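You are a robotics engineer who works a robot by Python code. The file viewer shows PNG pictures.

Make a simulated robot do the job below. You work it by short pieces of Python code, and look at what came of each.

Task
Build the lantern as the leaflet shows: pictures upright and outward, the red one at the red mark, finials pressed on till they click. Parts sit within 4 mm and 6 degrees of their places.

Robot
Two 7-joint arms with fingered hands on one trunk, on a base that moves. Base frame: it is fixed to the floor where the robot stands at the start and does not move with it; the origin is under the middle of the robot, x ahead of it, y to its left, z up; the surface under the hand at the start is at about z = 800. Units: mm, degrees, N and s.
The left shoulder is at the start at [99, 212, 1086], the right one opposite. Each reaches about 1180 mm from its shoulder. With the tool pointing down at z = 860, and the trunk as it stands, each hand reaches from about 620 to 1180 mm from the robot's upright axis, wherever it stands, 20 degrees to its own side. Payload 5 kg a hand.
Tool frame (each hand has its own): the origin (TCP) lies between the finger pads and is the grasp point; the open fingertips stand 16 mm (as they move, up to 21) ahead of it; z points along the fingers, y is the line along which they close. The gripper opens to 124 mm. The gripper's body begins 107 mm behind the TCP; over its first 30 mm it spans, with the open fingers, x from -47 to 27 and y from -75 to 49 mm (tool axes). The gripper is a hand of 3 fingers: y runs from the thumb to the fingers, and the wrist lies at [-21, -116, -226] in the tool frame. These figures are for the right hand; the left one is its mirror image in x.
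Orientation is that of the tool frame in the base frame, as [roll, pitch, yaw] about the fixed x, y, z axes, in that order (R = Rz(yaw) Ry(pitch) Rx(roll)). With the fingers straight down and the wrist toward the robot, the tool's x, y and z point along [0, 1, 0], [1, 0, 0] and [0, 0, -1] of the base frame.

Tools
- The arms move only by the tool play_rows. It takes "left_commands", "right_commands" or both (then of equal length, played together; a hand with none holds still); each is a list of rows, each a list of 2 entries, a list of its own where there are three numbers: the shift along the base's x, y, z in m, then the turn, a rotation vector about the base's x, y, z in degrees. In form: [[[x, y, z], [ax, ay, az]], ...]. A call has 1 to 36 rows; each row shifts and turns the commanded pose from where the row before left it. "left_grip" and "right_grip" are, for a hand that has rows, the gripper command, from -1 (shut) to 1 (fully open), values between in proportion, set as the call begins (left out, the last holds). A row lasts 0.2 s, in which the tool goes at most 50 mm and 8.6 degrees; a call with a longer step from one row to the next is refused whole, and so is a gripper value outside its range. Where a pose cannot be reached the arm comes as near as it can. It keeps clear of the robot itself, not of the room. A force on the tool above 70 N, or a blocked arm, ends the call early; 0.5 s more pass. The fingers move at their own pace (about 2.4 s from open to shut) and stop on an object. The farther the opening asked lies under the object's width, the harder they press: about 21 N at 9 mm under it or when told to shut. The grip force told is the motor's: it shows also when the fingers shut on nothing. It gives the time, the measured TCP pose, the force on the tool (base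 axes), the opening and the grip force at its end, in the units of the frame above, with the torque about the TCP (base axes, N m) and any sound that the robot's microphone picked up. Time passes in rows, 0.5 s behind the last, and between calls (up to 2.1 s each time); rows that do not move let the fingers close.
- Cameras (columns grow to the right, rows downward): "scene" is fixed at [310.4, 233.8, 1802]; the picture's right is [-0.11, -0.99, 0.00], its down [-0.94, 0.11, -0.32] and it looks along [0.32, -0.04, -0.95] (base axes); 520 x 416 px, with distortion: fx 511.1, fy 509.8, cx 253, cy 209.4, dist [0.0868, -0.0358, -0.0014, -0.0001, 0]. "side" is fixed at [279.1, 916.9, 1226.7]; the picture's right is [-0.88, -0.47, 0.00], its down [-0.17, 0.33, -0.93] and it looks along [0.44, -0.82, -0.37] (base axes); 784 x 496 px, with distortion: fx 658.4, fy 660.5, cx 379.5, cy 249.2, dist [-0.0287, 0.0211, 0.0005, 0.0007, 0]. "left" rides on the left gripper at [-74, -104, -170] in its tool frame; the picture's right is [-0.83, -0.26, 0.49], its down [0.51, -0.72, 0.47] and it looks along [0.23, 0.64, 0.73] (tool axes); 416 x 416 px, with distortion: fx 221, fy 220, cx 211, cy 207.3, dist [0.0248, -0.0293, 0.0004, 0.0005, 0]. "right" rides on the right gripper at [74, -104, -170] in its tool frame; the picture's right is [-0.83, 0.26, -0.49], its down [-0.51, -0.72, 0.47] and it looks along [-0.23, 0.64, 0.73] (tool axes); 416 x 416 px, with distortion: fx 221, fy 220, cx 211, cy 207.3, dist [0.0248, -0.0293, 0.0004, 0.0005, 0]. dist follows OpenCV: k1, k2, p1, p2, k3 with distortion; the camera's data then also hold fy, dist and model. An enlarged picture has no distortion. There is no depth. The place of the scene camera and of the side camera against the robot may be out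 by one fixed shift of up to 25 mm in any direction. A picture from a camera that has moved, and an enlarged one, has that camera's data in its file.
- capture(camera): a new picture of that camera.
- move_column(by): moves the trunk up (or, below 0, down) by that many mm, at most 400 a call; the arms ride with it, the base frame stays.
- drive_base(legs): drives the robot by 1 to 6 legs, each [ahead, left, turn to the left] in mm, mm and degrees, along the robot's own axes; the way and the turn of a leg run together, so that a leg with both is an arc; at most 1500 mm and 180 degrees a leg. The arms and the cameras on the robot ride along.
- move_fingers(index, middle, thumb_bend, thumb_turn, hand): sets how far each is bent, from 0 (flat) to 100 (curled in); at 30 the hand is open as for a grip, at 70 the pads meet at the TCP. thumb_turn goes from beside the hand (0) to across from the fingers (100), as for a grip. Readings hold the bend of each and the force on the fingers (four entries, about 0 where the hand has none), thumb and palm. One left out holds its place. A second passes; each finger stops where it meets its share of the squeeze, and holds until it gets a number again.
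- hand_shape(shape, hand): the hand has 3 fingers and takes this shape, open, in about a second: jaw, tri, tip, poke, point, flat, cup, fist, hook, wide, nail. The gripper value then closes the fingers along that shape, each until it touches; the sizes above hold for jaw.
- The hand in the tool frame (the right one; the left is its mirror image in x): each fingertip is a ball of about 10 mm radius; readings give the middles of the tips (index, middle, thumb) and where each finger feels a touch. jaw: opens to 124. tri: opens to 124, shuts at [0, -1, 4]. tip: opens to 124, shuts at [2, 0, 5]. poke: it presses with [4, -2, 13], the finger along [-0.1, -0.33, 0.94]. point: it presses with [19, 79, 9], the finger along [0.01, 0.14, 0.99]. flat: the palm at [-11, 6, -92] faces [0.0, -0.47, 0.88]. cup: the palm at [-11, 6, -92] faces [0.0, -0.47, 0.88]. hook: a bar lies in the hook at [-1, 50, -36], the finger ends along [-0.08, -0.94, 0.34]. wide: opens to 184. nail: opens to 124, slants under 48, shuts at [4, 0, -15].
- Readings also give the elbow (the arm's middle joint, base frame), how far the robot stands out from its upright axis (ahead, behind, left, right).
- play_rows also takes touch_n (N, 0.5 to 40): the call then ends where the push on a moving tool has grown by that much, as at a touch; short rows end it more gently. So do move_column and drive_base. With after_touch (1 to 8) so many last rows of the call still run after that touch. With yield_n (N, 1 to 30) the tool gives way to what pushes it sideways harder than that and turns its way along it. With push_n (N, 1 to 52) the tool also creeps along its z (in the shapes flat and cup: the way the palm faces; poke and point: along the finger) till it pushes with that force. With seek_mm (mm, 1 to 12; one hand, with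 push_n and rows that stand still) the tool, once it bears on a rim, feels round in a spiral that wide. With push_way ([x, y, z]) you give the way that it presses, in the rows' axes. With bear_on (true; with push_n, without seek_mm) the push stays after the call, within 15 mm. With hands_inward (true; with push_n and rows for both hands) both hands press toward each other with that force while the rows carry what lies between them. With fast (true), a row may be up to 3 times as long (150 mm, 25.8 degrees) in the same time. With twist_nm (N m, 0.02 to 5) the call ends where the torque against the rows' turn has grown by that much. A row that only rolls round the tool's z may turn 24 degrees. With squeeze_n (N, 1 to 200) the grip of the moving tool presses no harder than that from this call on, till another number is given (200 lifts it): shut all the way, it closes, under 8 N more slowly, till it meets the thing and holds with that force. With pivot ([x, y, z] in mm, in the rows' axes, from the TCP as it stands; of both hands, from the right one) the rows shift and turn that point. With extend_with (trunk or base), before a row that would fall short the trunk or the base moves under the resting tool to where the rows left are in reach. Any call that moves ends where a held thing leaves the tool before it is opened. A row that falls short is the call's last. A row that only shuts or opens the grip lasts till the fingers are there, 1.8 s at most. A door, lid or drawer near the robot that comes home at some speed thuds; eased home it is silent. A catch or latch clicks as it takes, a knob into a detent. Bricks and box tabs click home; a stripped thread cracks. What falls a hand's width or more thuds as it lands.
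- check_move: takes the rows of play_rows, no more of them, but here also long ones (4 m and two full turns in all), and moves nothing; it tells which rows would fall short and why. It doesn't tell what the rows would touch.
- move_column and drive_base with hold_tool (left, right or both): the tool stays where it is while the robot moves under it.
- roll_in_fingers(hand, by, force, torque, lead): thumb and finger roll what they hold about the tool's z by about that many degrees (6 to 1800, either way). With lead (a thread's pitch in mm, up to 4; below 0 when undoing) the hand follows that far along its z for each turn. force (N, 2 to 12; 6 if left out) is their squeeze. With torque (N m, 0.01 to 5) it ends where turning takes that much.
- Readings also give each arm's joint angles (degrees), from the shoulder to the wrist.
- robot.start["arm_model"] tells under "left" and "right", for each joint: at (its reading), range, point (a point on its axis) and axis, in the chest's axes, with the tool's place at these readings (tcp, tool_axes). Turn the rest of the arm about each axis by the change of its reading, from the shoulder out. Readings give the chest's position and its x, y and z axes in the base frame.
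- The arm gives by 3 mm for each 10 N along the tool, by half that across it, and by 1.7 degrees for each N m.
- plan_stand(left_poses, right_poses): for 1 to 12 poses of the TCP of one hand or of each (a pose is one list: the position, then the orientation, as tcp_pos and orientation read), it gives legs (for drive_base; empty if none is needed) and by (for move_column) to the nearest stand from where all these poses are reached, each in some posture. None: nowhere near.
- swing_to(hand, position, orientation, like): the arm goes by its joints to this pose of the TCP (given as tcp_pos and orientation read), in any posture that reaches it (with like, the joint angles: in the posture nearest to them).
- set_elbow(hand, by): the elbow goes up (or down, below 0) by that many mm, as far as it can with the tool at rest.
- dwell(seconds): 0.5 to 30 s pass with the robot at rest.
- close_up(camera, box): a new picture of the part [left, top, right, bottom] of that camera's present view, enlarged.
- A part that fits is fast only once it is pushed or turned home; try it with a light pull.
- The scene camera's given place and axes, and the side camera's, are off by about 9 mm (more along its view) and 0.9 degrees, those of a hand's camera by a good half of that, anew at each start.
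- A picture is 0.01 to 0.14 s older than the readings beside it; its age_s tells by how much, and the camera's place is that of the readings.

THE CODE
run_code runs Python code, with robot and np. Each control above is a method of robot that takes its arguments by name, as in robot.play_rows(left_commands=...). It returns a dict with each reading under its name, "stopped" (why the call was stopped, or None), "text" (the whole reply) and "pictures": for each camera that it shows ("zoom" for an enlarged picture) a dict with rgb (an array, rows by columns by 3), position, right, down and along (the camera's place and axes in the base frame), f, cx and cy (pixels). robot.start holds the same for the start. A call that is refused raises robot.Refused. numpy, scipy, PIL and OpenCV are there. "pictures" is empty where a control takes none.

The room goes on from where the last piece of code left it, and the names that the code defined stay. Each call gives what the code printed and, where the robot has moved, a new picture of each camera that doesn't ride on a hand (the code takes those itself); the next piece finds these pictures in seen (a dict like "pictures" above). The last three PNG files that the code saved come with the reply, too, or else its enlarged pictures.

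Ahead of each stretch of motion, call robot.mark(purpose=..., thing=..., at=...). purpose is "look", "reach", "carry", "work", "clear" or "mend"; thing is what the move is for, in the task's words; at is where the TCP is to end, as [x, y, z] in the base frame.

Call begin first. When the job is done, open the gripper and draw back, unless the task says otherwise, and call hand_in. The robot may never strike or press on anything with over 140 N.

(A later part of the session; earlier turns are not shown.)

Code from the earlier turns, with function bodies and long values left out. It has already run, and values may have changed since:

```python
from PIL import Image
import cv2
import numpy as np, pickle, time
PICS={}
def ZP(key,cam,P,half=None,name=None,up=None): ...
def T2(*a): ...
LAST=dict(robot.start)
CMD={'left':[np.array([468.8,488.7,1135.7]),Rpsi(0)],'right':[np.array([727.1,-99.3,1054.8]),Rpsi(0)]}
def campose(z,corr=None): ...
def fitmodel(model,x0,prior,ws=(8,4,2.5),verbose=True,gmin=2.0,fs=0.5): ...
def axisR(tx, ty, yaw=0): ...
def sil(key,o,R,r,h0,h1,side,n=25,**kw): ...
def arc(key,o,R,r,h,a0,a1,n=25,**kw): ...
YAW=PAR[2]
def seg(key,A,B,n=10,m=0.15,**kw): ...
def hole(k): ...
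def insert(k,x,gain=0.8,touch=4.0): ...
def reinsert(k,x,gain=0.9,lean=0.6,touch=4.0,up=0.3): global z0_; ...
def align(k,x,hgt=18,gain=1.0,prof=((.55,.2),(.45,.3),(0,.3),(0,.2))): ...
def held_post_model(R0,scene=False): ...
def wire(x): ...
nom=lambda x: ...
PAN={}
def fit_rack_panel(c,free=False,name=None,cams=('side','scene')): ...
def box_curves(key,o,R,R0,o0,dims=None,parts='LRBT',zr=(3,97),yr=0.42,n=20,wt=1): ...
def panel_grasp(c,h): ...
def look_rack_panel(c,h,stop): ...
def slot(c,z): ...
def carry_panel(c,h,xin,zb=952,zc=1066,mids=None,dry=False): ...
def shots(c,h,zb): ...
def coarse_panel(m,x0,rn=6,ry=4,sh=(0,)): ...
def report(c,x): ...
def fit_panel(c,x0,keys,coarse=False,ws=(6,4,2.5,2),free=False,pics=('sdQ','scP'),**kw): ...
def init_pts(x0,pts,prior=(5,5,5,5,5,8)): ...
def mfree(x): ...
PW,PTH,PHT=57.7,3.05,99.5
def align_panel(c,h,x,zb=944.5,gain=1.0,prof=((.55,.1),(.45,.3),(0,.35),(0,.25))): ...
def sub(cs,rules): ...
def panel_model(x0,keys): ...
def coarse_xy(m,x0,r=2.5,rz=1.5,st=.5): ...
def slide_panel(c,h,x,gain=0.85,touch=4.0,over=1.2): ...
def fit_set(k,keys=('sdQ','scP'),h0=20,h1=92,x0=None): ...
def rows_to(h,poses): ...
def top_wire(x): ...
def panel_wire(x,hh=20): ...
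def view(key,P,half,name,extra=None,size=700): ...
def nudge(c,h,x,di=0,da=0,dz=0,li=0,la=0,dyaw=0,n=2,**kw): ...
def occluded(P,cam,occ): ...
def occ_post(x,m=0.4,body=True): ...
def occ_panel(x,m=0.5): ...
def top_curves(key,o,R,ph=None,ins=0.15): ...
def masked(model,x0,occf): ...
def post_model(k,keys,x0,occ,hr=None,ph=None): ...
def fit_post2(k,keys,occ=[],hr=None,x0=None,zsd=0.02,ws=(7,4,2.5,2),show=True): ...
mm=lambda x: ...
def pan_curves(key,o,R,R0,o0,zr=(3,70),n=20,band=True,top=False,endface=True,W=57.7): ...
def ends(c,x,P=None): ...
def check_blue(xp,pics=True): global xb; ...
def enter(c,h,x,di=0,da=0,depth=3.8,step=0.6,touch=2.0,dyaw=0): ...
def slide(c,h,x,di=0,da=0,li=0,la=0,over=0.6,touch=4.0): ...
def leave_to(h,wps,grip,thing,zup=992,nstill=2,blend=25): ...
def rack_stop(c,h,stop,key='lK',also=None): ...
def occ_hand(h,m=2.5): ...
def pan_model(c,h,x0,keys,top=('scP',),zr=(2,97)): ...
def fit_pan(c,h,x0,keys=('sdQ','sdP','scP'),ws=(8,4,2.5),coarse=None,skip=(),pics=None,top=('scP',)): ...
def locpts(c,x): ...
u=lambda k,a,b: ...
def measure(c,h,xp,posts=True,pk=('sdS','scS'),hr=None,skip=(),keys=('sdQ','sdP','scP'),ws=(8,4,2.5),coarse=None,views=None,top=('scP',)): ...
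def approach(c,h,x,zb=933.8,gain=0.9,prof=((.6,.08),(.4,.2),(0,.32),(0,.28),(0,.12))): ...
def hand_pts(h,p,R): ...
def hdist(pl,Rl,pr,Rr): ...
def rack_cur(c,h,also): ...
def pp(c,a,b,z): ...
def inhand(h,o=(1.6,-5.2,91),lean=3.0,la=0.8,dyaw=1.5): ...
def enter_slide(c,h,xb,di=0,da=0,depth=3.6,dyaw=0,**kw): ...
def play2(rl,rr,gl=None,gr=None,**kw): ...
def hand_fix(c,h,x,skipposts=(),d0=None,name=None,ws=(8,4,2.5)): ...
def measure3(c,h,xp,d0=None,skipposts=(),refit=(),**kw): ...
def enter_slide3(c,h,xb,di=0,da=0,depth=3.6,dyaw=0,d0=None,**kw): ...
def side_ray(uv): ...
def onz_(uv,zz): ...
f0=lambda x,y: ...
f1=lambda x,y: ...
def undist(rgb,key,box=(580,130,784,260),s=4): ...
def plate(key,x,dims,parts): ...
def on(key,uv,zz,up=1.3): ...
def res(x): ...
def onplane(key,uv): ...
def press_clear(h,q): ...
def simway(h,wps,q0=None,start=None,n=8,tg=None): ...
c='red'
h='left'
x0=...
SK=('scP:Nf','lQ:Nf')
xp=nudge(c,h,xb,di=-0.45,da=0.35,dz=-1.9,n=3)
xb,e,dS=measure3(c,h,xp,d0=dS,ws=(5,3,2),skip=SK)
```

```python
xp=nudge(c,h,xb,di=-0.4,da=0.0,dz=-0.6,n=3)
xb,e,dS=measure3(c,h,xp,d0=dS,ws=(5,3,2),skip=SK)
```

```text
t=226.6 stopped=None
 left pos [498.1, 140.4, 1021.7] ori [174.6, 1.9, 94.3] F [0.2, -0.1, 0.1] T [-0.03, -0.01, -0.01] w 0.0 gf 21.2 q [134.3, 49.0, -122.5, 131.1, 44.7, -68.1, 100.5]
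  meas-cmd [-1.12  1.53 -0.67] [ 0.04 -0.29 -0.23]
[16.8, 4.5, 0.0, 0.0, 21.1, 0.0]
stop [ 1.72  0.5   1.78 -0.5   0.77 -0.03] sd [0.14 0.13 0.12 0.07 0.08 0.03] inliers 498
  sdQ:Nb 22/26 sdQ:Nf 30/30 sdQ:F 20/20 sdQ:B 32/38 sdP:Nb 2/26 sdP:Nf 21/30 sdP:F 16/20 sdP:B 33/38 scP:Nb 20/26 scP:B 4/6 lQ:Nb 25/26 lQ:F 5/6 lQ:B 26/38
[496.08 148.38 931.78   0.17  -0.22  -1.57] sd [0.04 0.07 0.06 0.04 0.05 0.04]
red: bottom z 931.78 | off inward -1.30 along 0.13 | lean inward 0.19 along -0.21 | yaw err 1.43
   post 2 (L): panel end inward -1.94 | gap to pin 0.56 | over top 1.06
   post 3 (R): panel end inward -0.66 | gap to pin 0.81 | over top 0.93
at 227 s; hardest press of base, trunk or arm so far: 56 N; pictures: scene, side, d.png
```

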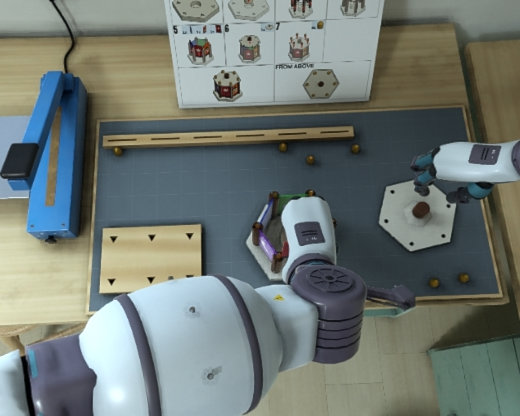

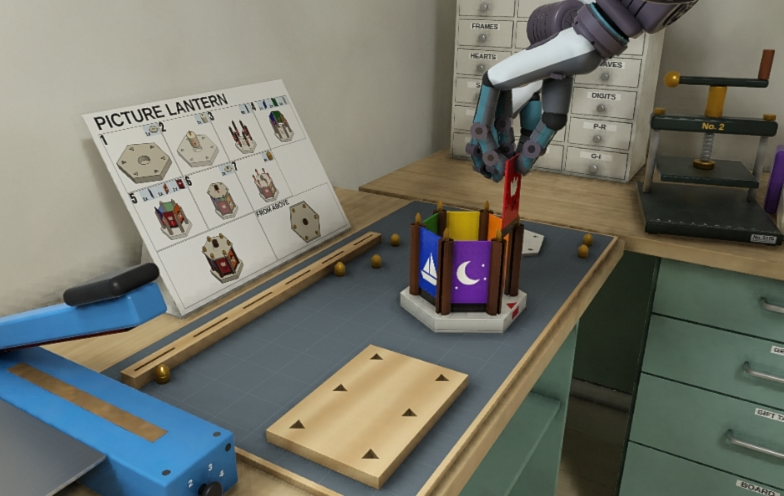

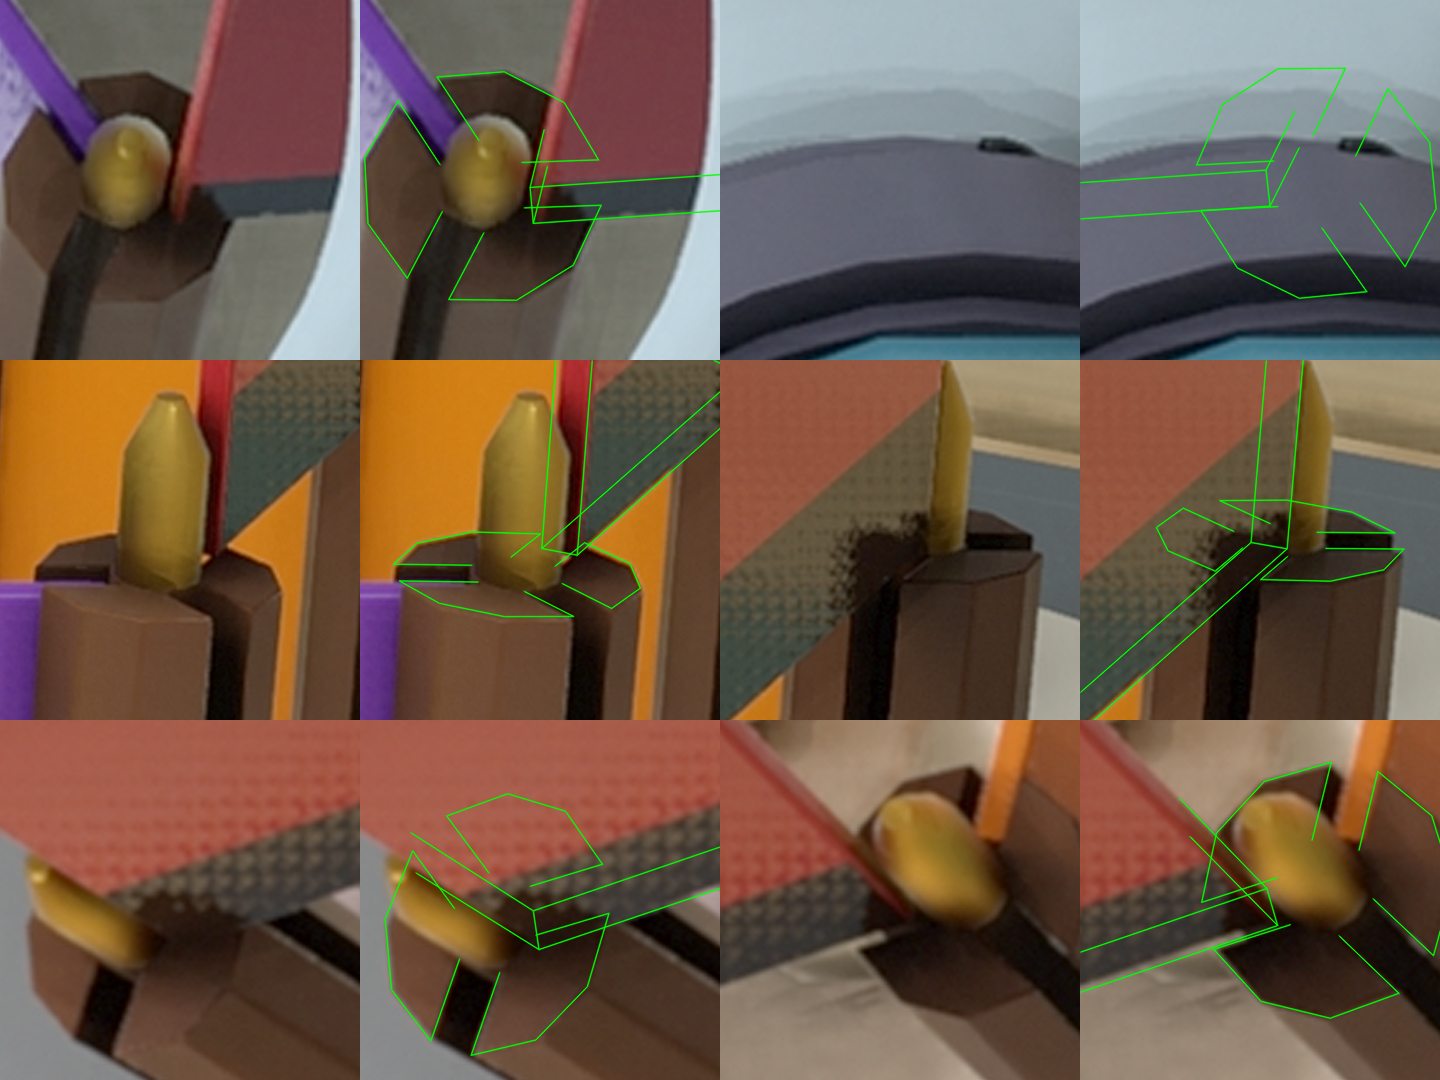

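```python
xp=nudge(c,h,xb,di=1.05,da=-0.1,dz=0.0,dyaw=-1.25,n=4)
xb,e,dS=measure3(c,h,xp,d0=dS,ws=(6,3,2),skip=SK); print(LAST['left_fingertips'])
```

```text
t=227.6 stopped=None
 left pos [500.1, 141.2, 1022.1] ori [174.6, 1.9, 93.5] F [0.4, 0.4, -0.5] T [0.02, -0.01, -0.01] w 0.0 gf 21.1 q [134.2, 49.2, -122.5, 130.9, 44.6, -67.3, 99.6]
  meas-cmd [ 0.05  2.55 -0.27] [ 0.04 -0.29  0.22]
[16.8, 4.5, 0.0, 0.0, 21.1, 0.0]
stop [ 1.22  0.39  0.19 -0.55  0.87  0.07] sd [0.12 0.11 0.11 0.07 0.07 0.03] inliers 492
  sdQ:Nb 26/26 sdQ:Nf 26/26 sdQ:F 16/16 sdQ:B 27/30 sdP:Nb 8/26 sdP:Nf 17/26 sdP:F 12/16 sdP:B 27/30 scP:Nb 21/21 lQ:Nb 14/26 lQ:F 8/8 lQ:B 29/31
[497.21 147.91 931.22   0.12   0.12  -2.29] sd [0.04 0.06 0.06 0.05 0.07 0.04]
red: bottom z 931.22 | off inward -0.15 along -0.29 | lean inward 0.11 along 0.12 | yaw err 0.72
   post 2 (L): panel end inward -0.47 | gap to pin 0.97 | over top 0.34
   post 3 (R): panel end inward 0.17 | gap to pin 0.40 | over top 0.51
[[-5.0, 3.4, 5.1], [15.1, 7.6, 4.3], [2.0, -12.1, 3.0]]
at 228 s; hardest press of base, trunk or arm so far: 56 N; pictures: scene, side, d.png
```

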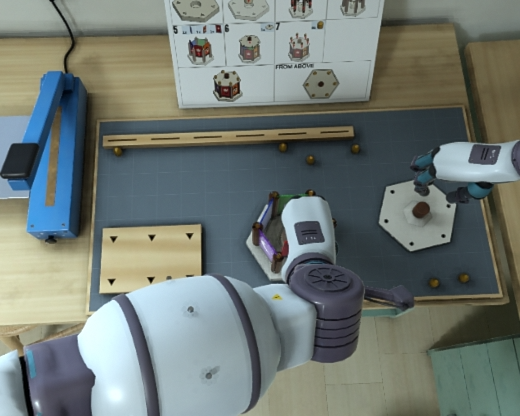

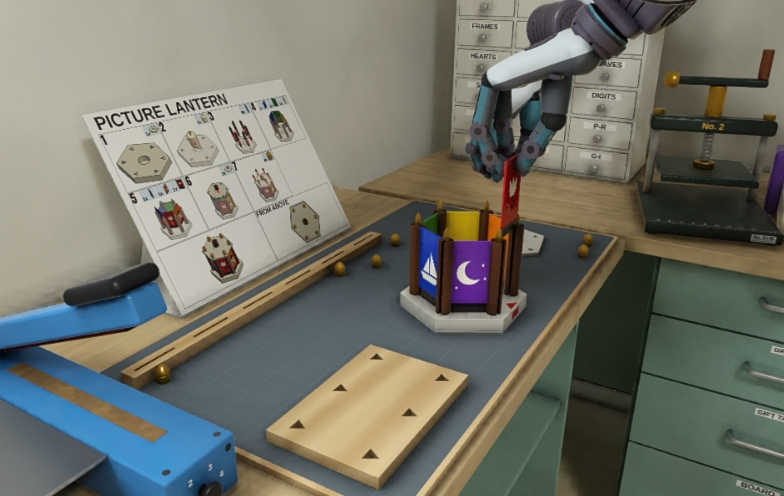

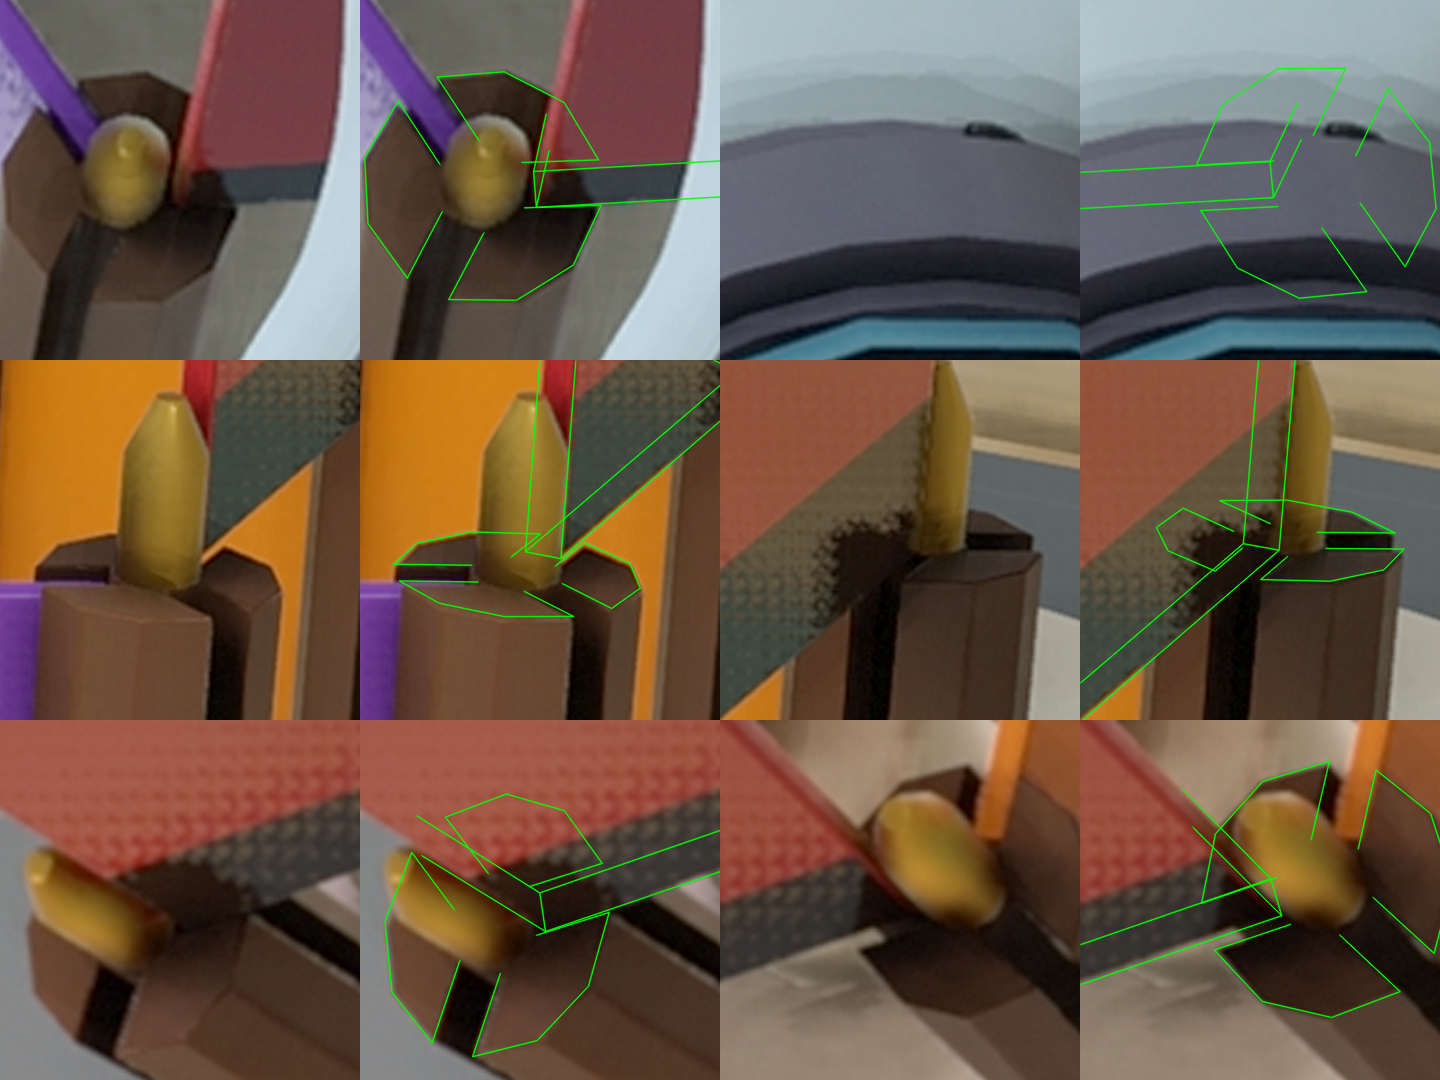

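```python
xp=nudge(c,h,xb,di=0.12,da=0.1,dz=0.0,dyaw=-0.55,n=2)
xb,e,dS=measure3(c,h,xp,d0=dS,ws=(5,3,2),skip=SK)
if np.abs(e[:,0]).max()<0.33:
    xb=enter_slide3(c,h,xb,di=-e[:,0].mean()*0.5,da=0,depth=3.2,d0=dS,skip=SK)
```

```text
t=228.1 stopped=None
 left pos [500.1, 141.2, 1022.0] ori [174.5, 1.8, 93.0] F [-0.2, -0.9, -0.4] T [-0.03, 0.0, 0.0] w 0.0 gf 20.7 q [134.2, 49.3, -122.5, 130.9, 44.5, -67.0, 99.1]
  meas-cmd [ 0.01  2.48 -0.37] [ 0.14 -0.39  0.27]
[16.8, 4.5, 0.0, 0.1, 21.2, 0.0]
stop [ 1.76  0.12  0.42 -0.54  0.84  0.05] sd [0.14 0.12 0.11 0.07 0.07 0.03] inliers 498
  sdQ:Nb 26/26 sdQ:Nf 26/26 sdQ:F 19/20 sdQ:B 25/29 sdP:Nb 10/26 sdP:Nf 17/26 sdP:F 13/20 sdP:B 29/29 scP:Nb 17/19 lQ:Nb 25/26 lQ:F 6/8 lQ:B 29/30
[497.44 148.07 930.97   0.09  -0.23  -2.78] sd [0.05 0.07 0.07 0.06 0.06 0.04]
red: bottom z 930.97 | off inward 0.08 along -0.11 | lean inward 0.10 along -0.23 | yaw err 0.23
   post 2 (L): panel end inward -0.03 | gap to pin 0.79 | over top 0.25
   post 3 (R): panel end inward 0.18 | gap to pin 0.57 | over top 0.11
t=229.9 stopped=None
 left pos [500.6, 140.2, 1017.9] ori [174.6, 2.0, 92.6] F [-0.4, -0.4, 0.0] T [0.0, -0.02, -0.03] w 0.0 gf 21.1 q [133.9, 49.5, -122.6, 130.9, 44.1, -66.5, 98.8]
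  meas-cmd [ 0.55  1.48 -1.27] [-0.07 -0.3  -0.13]
[16.8, 4.6, 0.0, 0.1, 21.2, 0.0] 
stop [ 1.59  2.09  1.17 -0.46  0.8   0.06] sd [0.12 0.11 0.11 0.07 0.07 0.03] inliers 502
  sdQ:Nb 25/25 sdQ:Nf 25/25 sdQ:F 15/15 sdQ:B 20/25 sdP:Nb 15/25 sdP:Nf 16/25 sdP:F 11/15 sdP:B 21/25 scP:Nb 1/20 lQ:Nb 17/25 lQ:F 6/7 lQ:B 28/30
[497.55 147.68 927.91   0.18   0.05  -3.16] sd [0.04 0.09 0.07 0.06 0.07 0.05]
red: bottom z 927.91 | off inward 0.20 along -0.49 | lean inward 0.17 along 0.06 | yaw err -0.16
   post 2 (L): panel end inward 0.26 | gap to pin 1.17 | over top -2.93
   post 3 (R): panel end inward 0.14 | gap to pin 0.19 | over top -2.82
t=235.3 stopped=None
 left pos [500.5, 141.9, 920.4] ori [174.6, 2.0, 92.6] F [-0.1, 1.2, 0.1] T [-0.01, 0.01, -0.02] w 0.0 gf 20.7 q [120.9, 48.6, -122.3, 127.6, 31.4, -66.2, 102.8]
  meas-cmd [0.83 2.77 0.53] [-0.1  -0.17 -0.13]
[16.9, 4.5, 0.1, 0.0, 21.4, 0.0] foot over base by cmd -0.6 by reading 1.2
at 235 s; hardest press of base, trunk or arm so far: 56 N; pictures: scene, side, d.png, a.png, b.png
```

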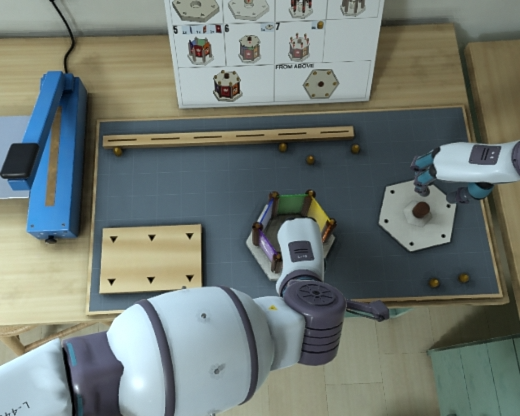

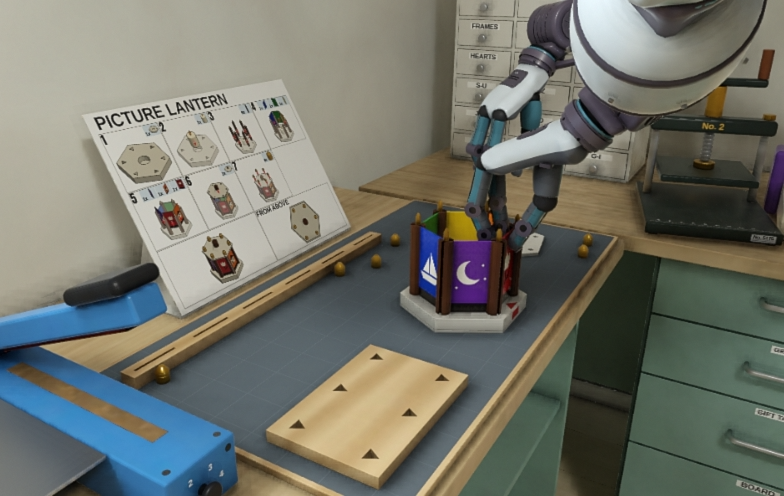

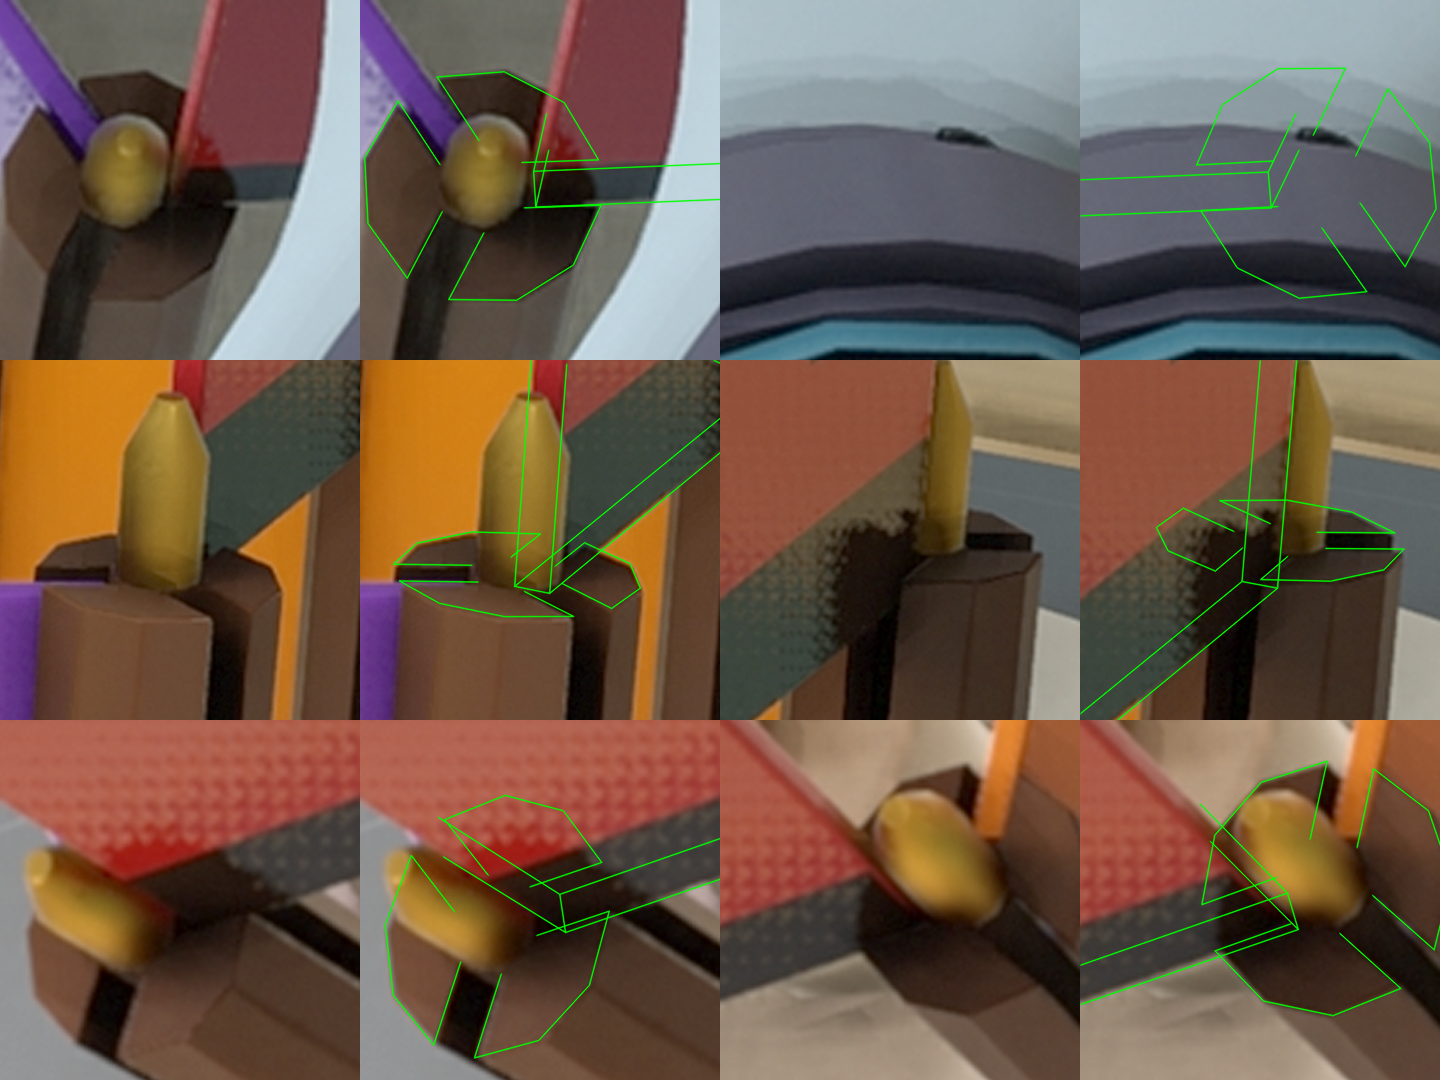

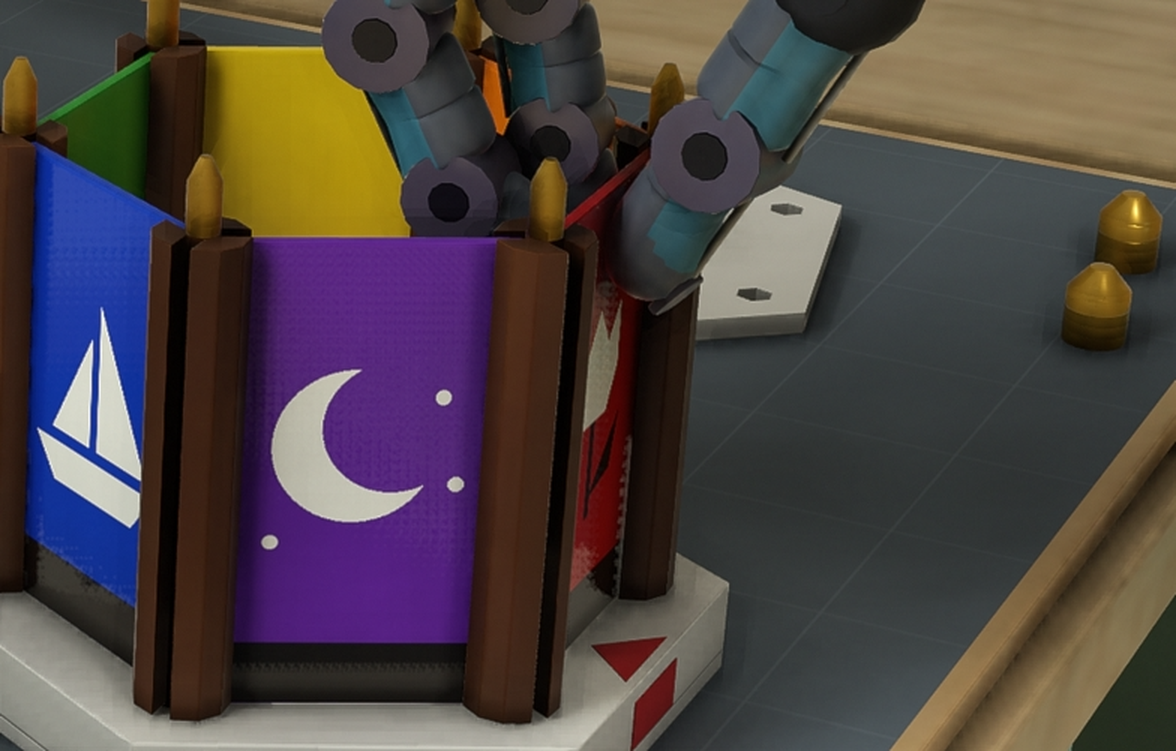

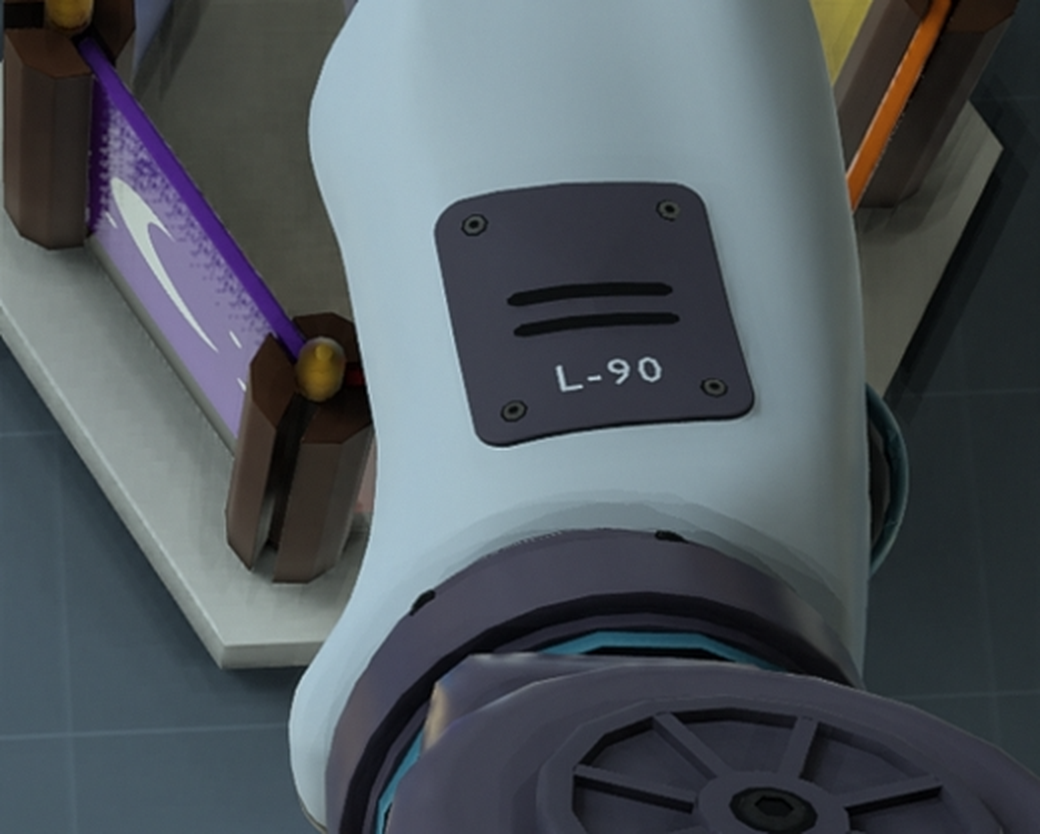

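```python
FIN={'A':np.array([785,484.5,809.2]),'E':np.array([446.4,-121.5,809.2]),'F':np.array([450.5,-179.6,809.2])}
Ps_=robot.start['pictures']['scene']
def scene_on(uv,zz):
    z=dict(Ps_); z['cam']='scene'; R=np.array([z['right'],z['down'],z['along']],float).T; u_,s_,vt=np.linalg.svd(R); z['R']=u_@vt; z['position']=np.array(z['position'],float)
    K=np.array([[z['f'],0,z['cx']],[0,z['fy'],z['cy']],[0,0,1]]); x,y=cv2.undistortPoints(np.array([[uv]],float),K,np.array(z['dist']))[0,0]
    c_,Rc=campose(z); d_=Rc@[x,y,1]; return c_+d_*(zz-c_[2])/d_[2]
for n_,uv in (('B',(283,147.5)),('C',(311,160)),('D',(356,149))): FIN[n_]=scene_on(uv,819)-[0,0,9.8]
print(FIN)
ims=[];ims2=[]
for n_ in 'ABCDEF':
    ZP('sdF'+n_,'side',FIN[n_]+[0,0,10],half=65); ZP('scF'+n_,'scene',FIN[n_]+[0,0,10])
    for key,L in (('sdF'+n_,ims),('scF'+n_,ims2)):
        view(key,FIN[n_]+[0,0,10],20,'t.png',None,400); L.append(np.asarray(Image.open('t.png'))[:,:400])
Image.fromarray(np.vstack([np.hstack(ims[:3]),np.hstack(ims2[:3])])).save('a.png'); Image.fromarray(np.vstack([np.hstack(ims[3:]),np.hstack(ims2[3:])])).save('b.png')
import os; os.remove('t.png')
```

```text
{'A': array([785. , 484.5, 809.2]), 'E': array([ 446.4, -121.5,  809.2]), 'F': array([ 450.5, -179.6,  809.2]), 'B': array([760.82, 135.47, 809.2 ]), 'C': array([726.18,  80.05, 809.2 ]), 'D': array([741.94, -17.99, 809.2 ])}
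at 235 s; hardest press of base, trunk or arm so far: 56 N; pictures: a.png, b.png
```

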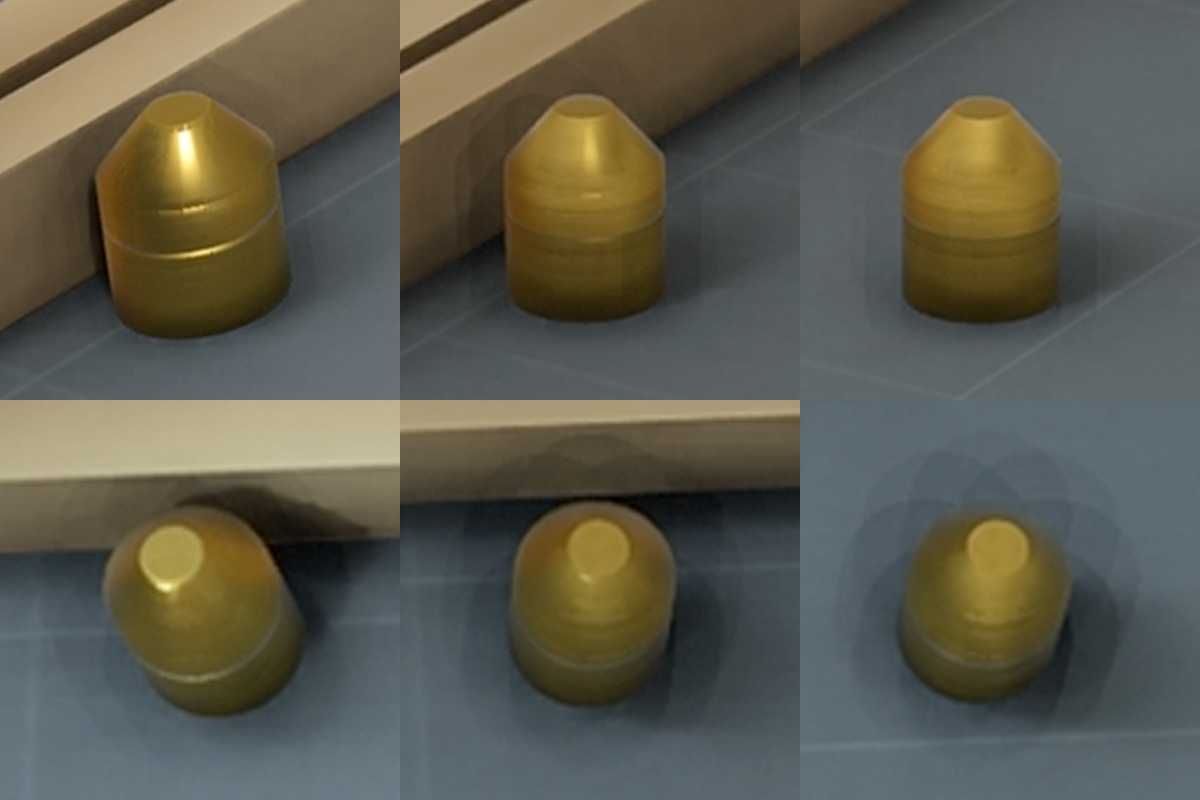

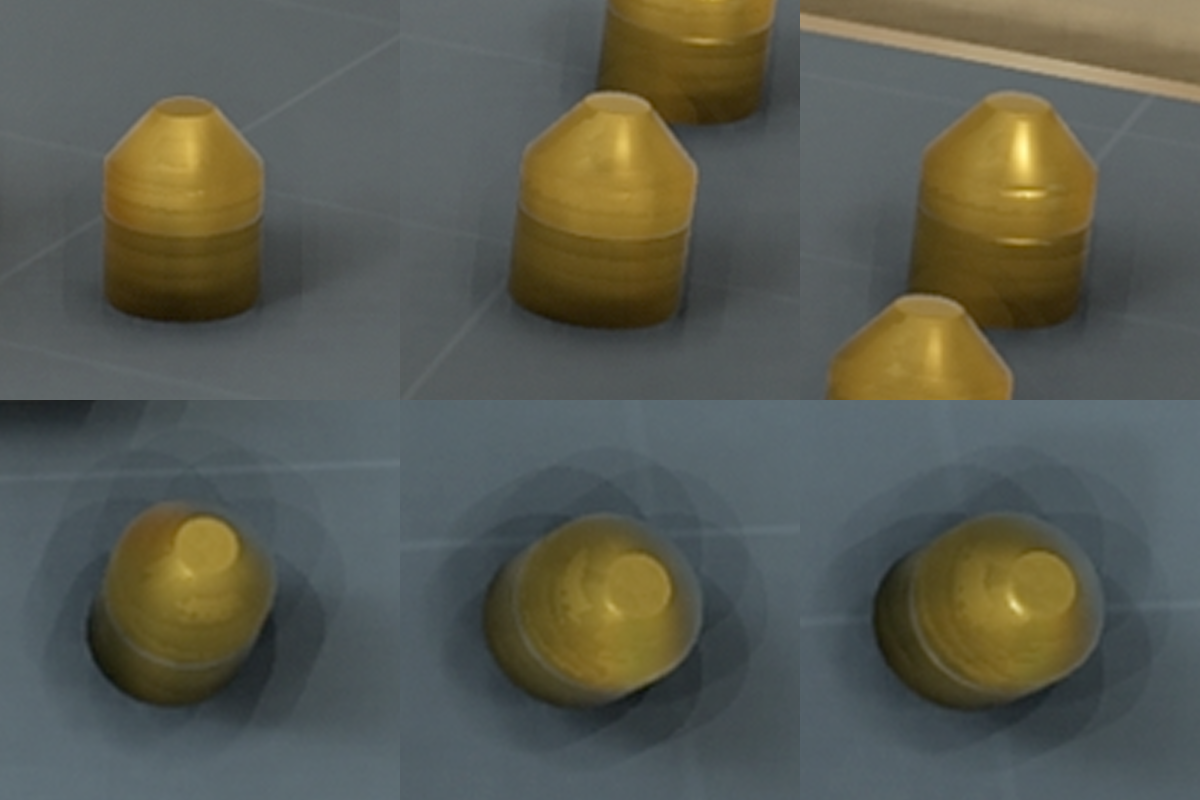

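```python
FD=dict(r=7.9,hc=13.8,H=20.1,rt=3.0)
def cone_sil(key,o,R,r0,h0,r1,h1,side,n=8,**kw):
    c_=(campose(PICS[key])[0]-o)@R; k=(r0-r1)/(h1-h0); ha=h0+r0/k; D=np.hypot(*c_[:2]); b=np.arctan2(c_[1],c_[0]); q=k*(ha-c_[2])/D
    if abs(q)>=0.97: return []
    t=b+side*np.arccos(q); e=np.array([np.cos(t),np.sin(t),0])
    return [seg(key,o+R@(e*r0+[0,0,h0]),o+R@(e*r1+[0,0,h1]),n,0.15,nm='cone%+d'%side,along=1,**kw)]
def fin_curves(key,o,R,D=None,top=True,bottom=True,cone=True):
    D=D or FD; out=[sil(key,o,R,D['r'],1.2,D['hc']-1,s,10,along=1) for s in (1,-1)]
    if cone: out+=cone_sil(key,o,R,D['r'],D['hc'],D['rt'],D['H'],1)+cone_sil(key,o,R,D['r'],D['hc'],D['rt'],D['H'],-1)
    if bottom: out.append(arc(key,o,R,D['r']-.1,0.1,-75,75,16,along=1))
    if top: out.append(arc(key,o,R,D['rt'],D['H'],110,250,10,along=0,ws=.7))
    return out
def m(x):
    D=dict(r=x[18],hc=x[19],H=x[20],rt=x[21]); return sum([fin_curves(k+n_,x[3*i:3*i+3],np.eye(3),D,bottom=not(n_=='F' and k=='sdF')) for i,n_ in enumerate('ABCDEF') for k in ('sdF','scF')],[])
x0=np.r_[np.concatenate([FIN[n_] for n_ in 'ABCDEF']),7.9,13.8,20.1,3.0]
x,sd,f=fitmodel(m,x0,[2,2,1]*6+[.3,1,1,.5],ws=(8,5,3,2),verbose=False); print(x[:18].reshape(6,3),x[18:])
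for i,n_ in enumerate('ABCDEF'): FIN[n_]=x[3*i:3*i+3].copy()
FD=dict(r=x[18],hc=x[19],H=x[20],rt=x[21])
ims=[]
for n_ in 'AB':
    for k in ('sdF','scF'):
        cs=[cc['P'] for cc in fin_curves(k+n_,FIN[n_],np.eye(3))]
        Rr=axisR(0,0,YAW); b0=np.array([*PAN['green'][:2],0])
        ex=[[b0+Rr@[-12,yy,zz] for yy in (60,-520)] for zz in (809.2,823.5)]
        view(k+n_,FIN[n_]+[0,0,10],25,'t.png',cs+ex,380); ims.append(np.asarray(Image.open('t.png')))
Image.fromarray(np.vstack([np.hstack(ims[:2]),np.hstack(ims[2:])])).save('a.png'); os.remove('t.png')
for n_ in 'ABCD': print(n_,'distance of centre before the panel line',-((FIN[n_]-b0)@Rr)[0], 'along',((FIN[n_]-b0)@Rr)[1])
```

```text
[[ 785.74  485.    809.06]
 [ 762.21  136.1   809.17]
 [ 727.67   81.2   809.13]
 [ 743.18  -16.8   809.16]
 [ 445.89 -121.51  809.05]
 [ 449.99 -179.45  809.  ]] [ 7.97 14.27 20.3   2.86]
A distance of centre before the panel line 22.365968942911344 along 10.619356227411384
B distance of centre before the panel line 27.57298503171594 along -339.0420884797583
C distance of centre before the panel line 59.17796010098124 along -395.67618633929385
D distance of centre before the panel line 38.55252277099183 along -492.7273177609583
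at 235 s; hardest press of base, trunk or arm so far: 56 N; pictures: a.png
```

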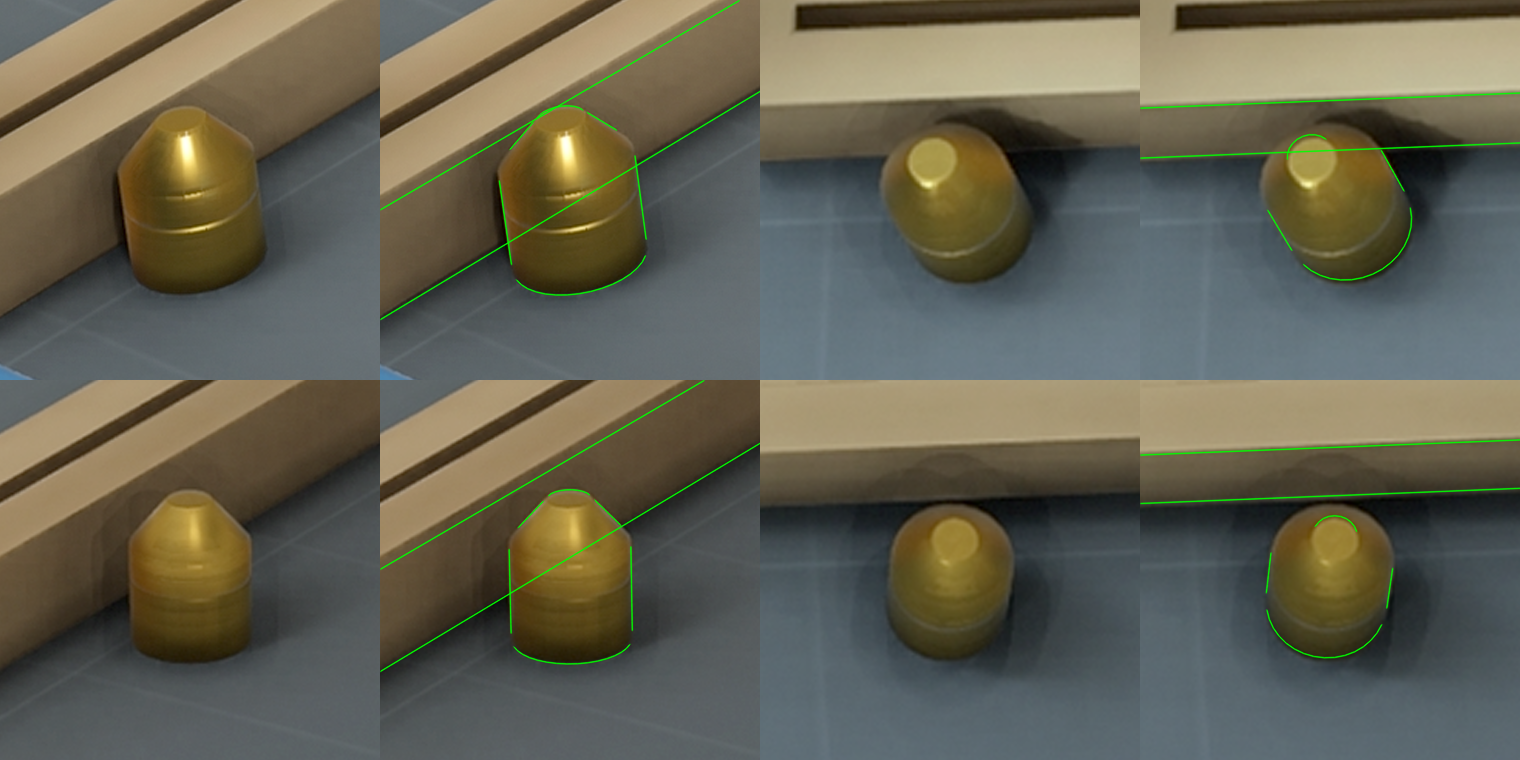

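```python
p,R=CMD['left']; A_=FIN['A']
w=[(np.r_[p[:2],995],R),(np.array([650,320,1000.]),35),(A_+[0,0,130],87),(A_+[0,0,16],87),(A_+[-20,-20,170],80),(hole(0)+[0,0,150],40),(hole(0)+[0,0,120],40)]
rows=simway('left',w,tg=hole(0)+[0,0,115]); print(robot.check_move(left_commands=rows)['text'][:600])
print(T2) if False else None
ZP('sdX','side',[760,560,930],half=150,name='a.png'); ZP('scX','scene',[760,560,900],half=110,name='b.png')
```

```text
[500. 139. 995.] 10 [ 128.   50. -120.  130.   41.  -68.   99.] sealer 375 lantern 175 press 601 cabinet 751 ([219, 103], array([ 242.,  560., 1360.]))
[ 650.  320. 1000.] 10 [ 129.   50. -119.  103.   57.  -71.   96.] sealer 312 lantern 205 press 627 cabinet 764 ([162, 32], array([ 239.,  563., 1362.]))
[786. 485. 939.] 20 [ 115.   32. -117.   50.   72.  -82.  110.] sealer 186 lantern 209 press 749 cabinet 866 ([107, 131], array([ 340.,  443., 1290.]))
[786. 485. 825.] 20 [ 106.   28. -117.   41.   72.  -75.  111.] sealer 140 lantern 164 press 749 cabinet 946 ([29, 118], array([ 351.,  410., 1220.]))
[766. 465. 979.] 20 [ 120.   37. -117.   63.   70.  -83.  109.] sealer 147 lantern 179 press 749 cabinet 939 ([134, 134], array([ 317.,  478., 1325.]))
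[613. 175. 979.] 20 [ 126.   37. -118.  107.   59.  -82.  116.] sealer 241 lantern 170 press 580 cabinet 702 ([206, -12], array([ 311.,  478., 1365.]))
[613. 175. 949.] 20 [ 124.   37. -119.  106.   57.  -81.  117.] sealer 359 lantern 144 press 574 cabinet 702 ([186, -5], array([ 316.,  474., 1350.]))
every row is in reach
left fingertips at the last pose, as now bent (base frame): [[621.0, 176.0, 944.0], [610.0, 194.0, 945.0], [604.0, 170.0, 946.0]]
at 235 s; hardest press of base, trunk or arm so far: 56 N; pictures: scene, side, a.png, b.png
```

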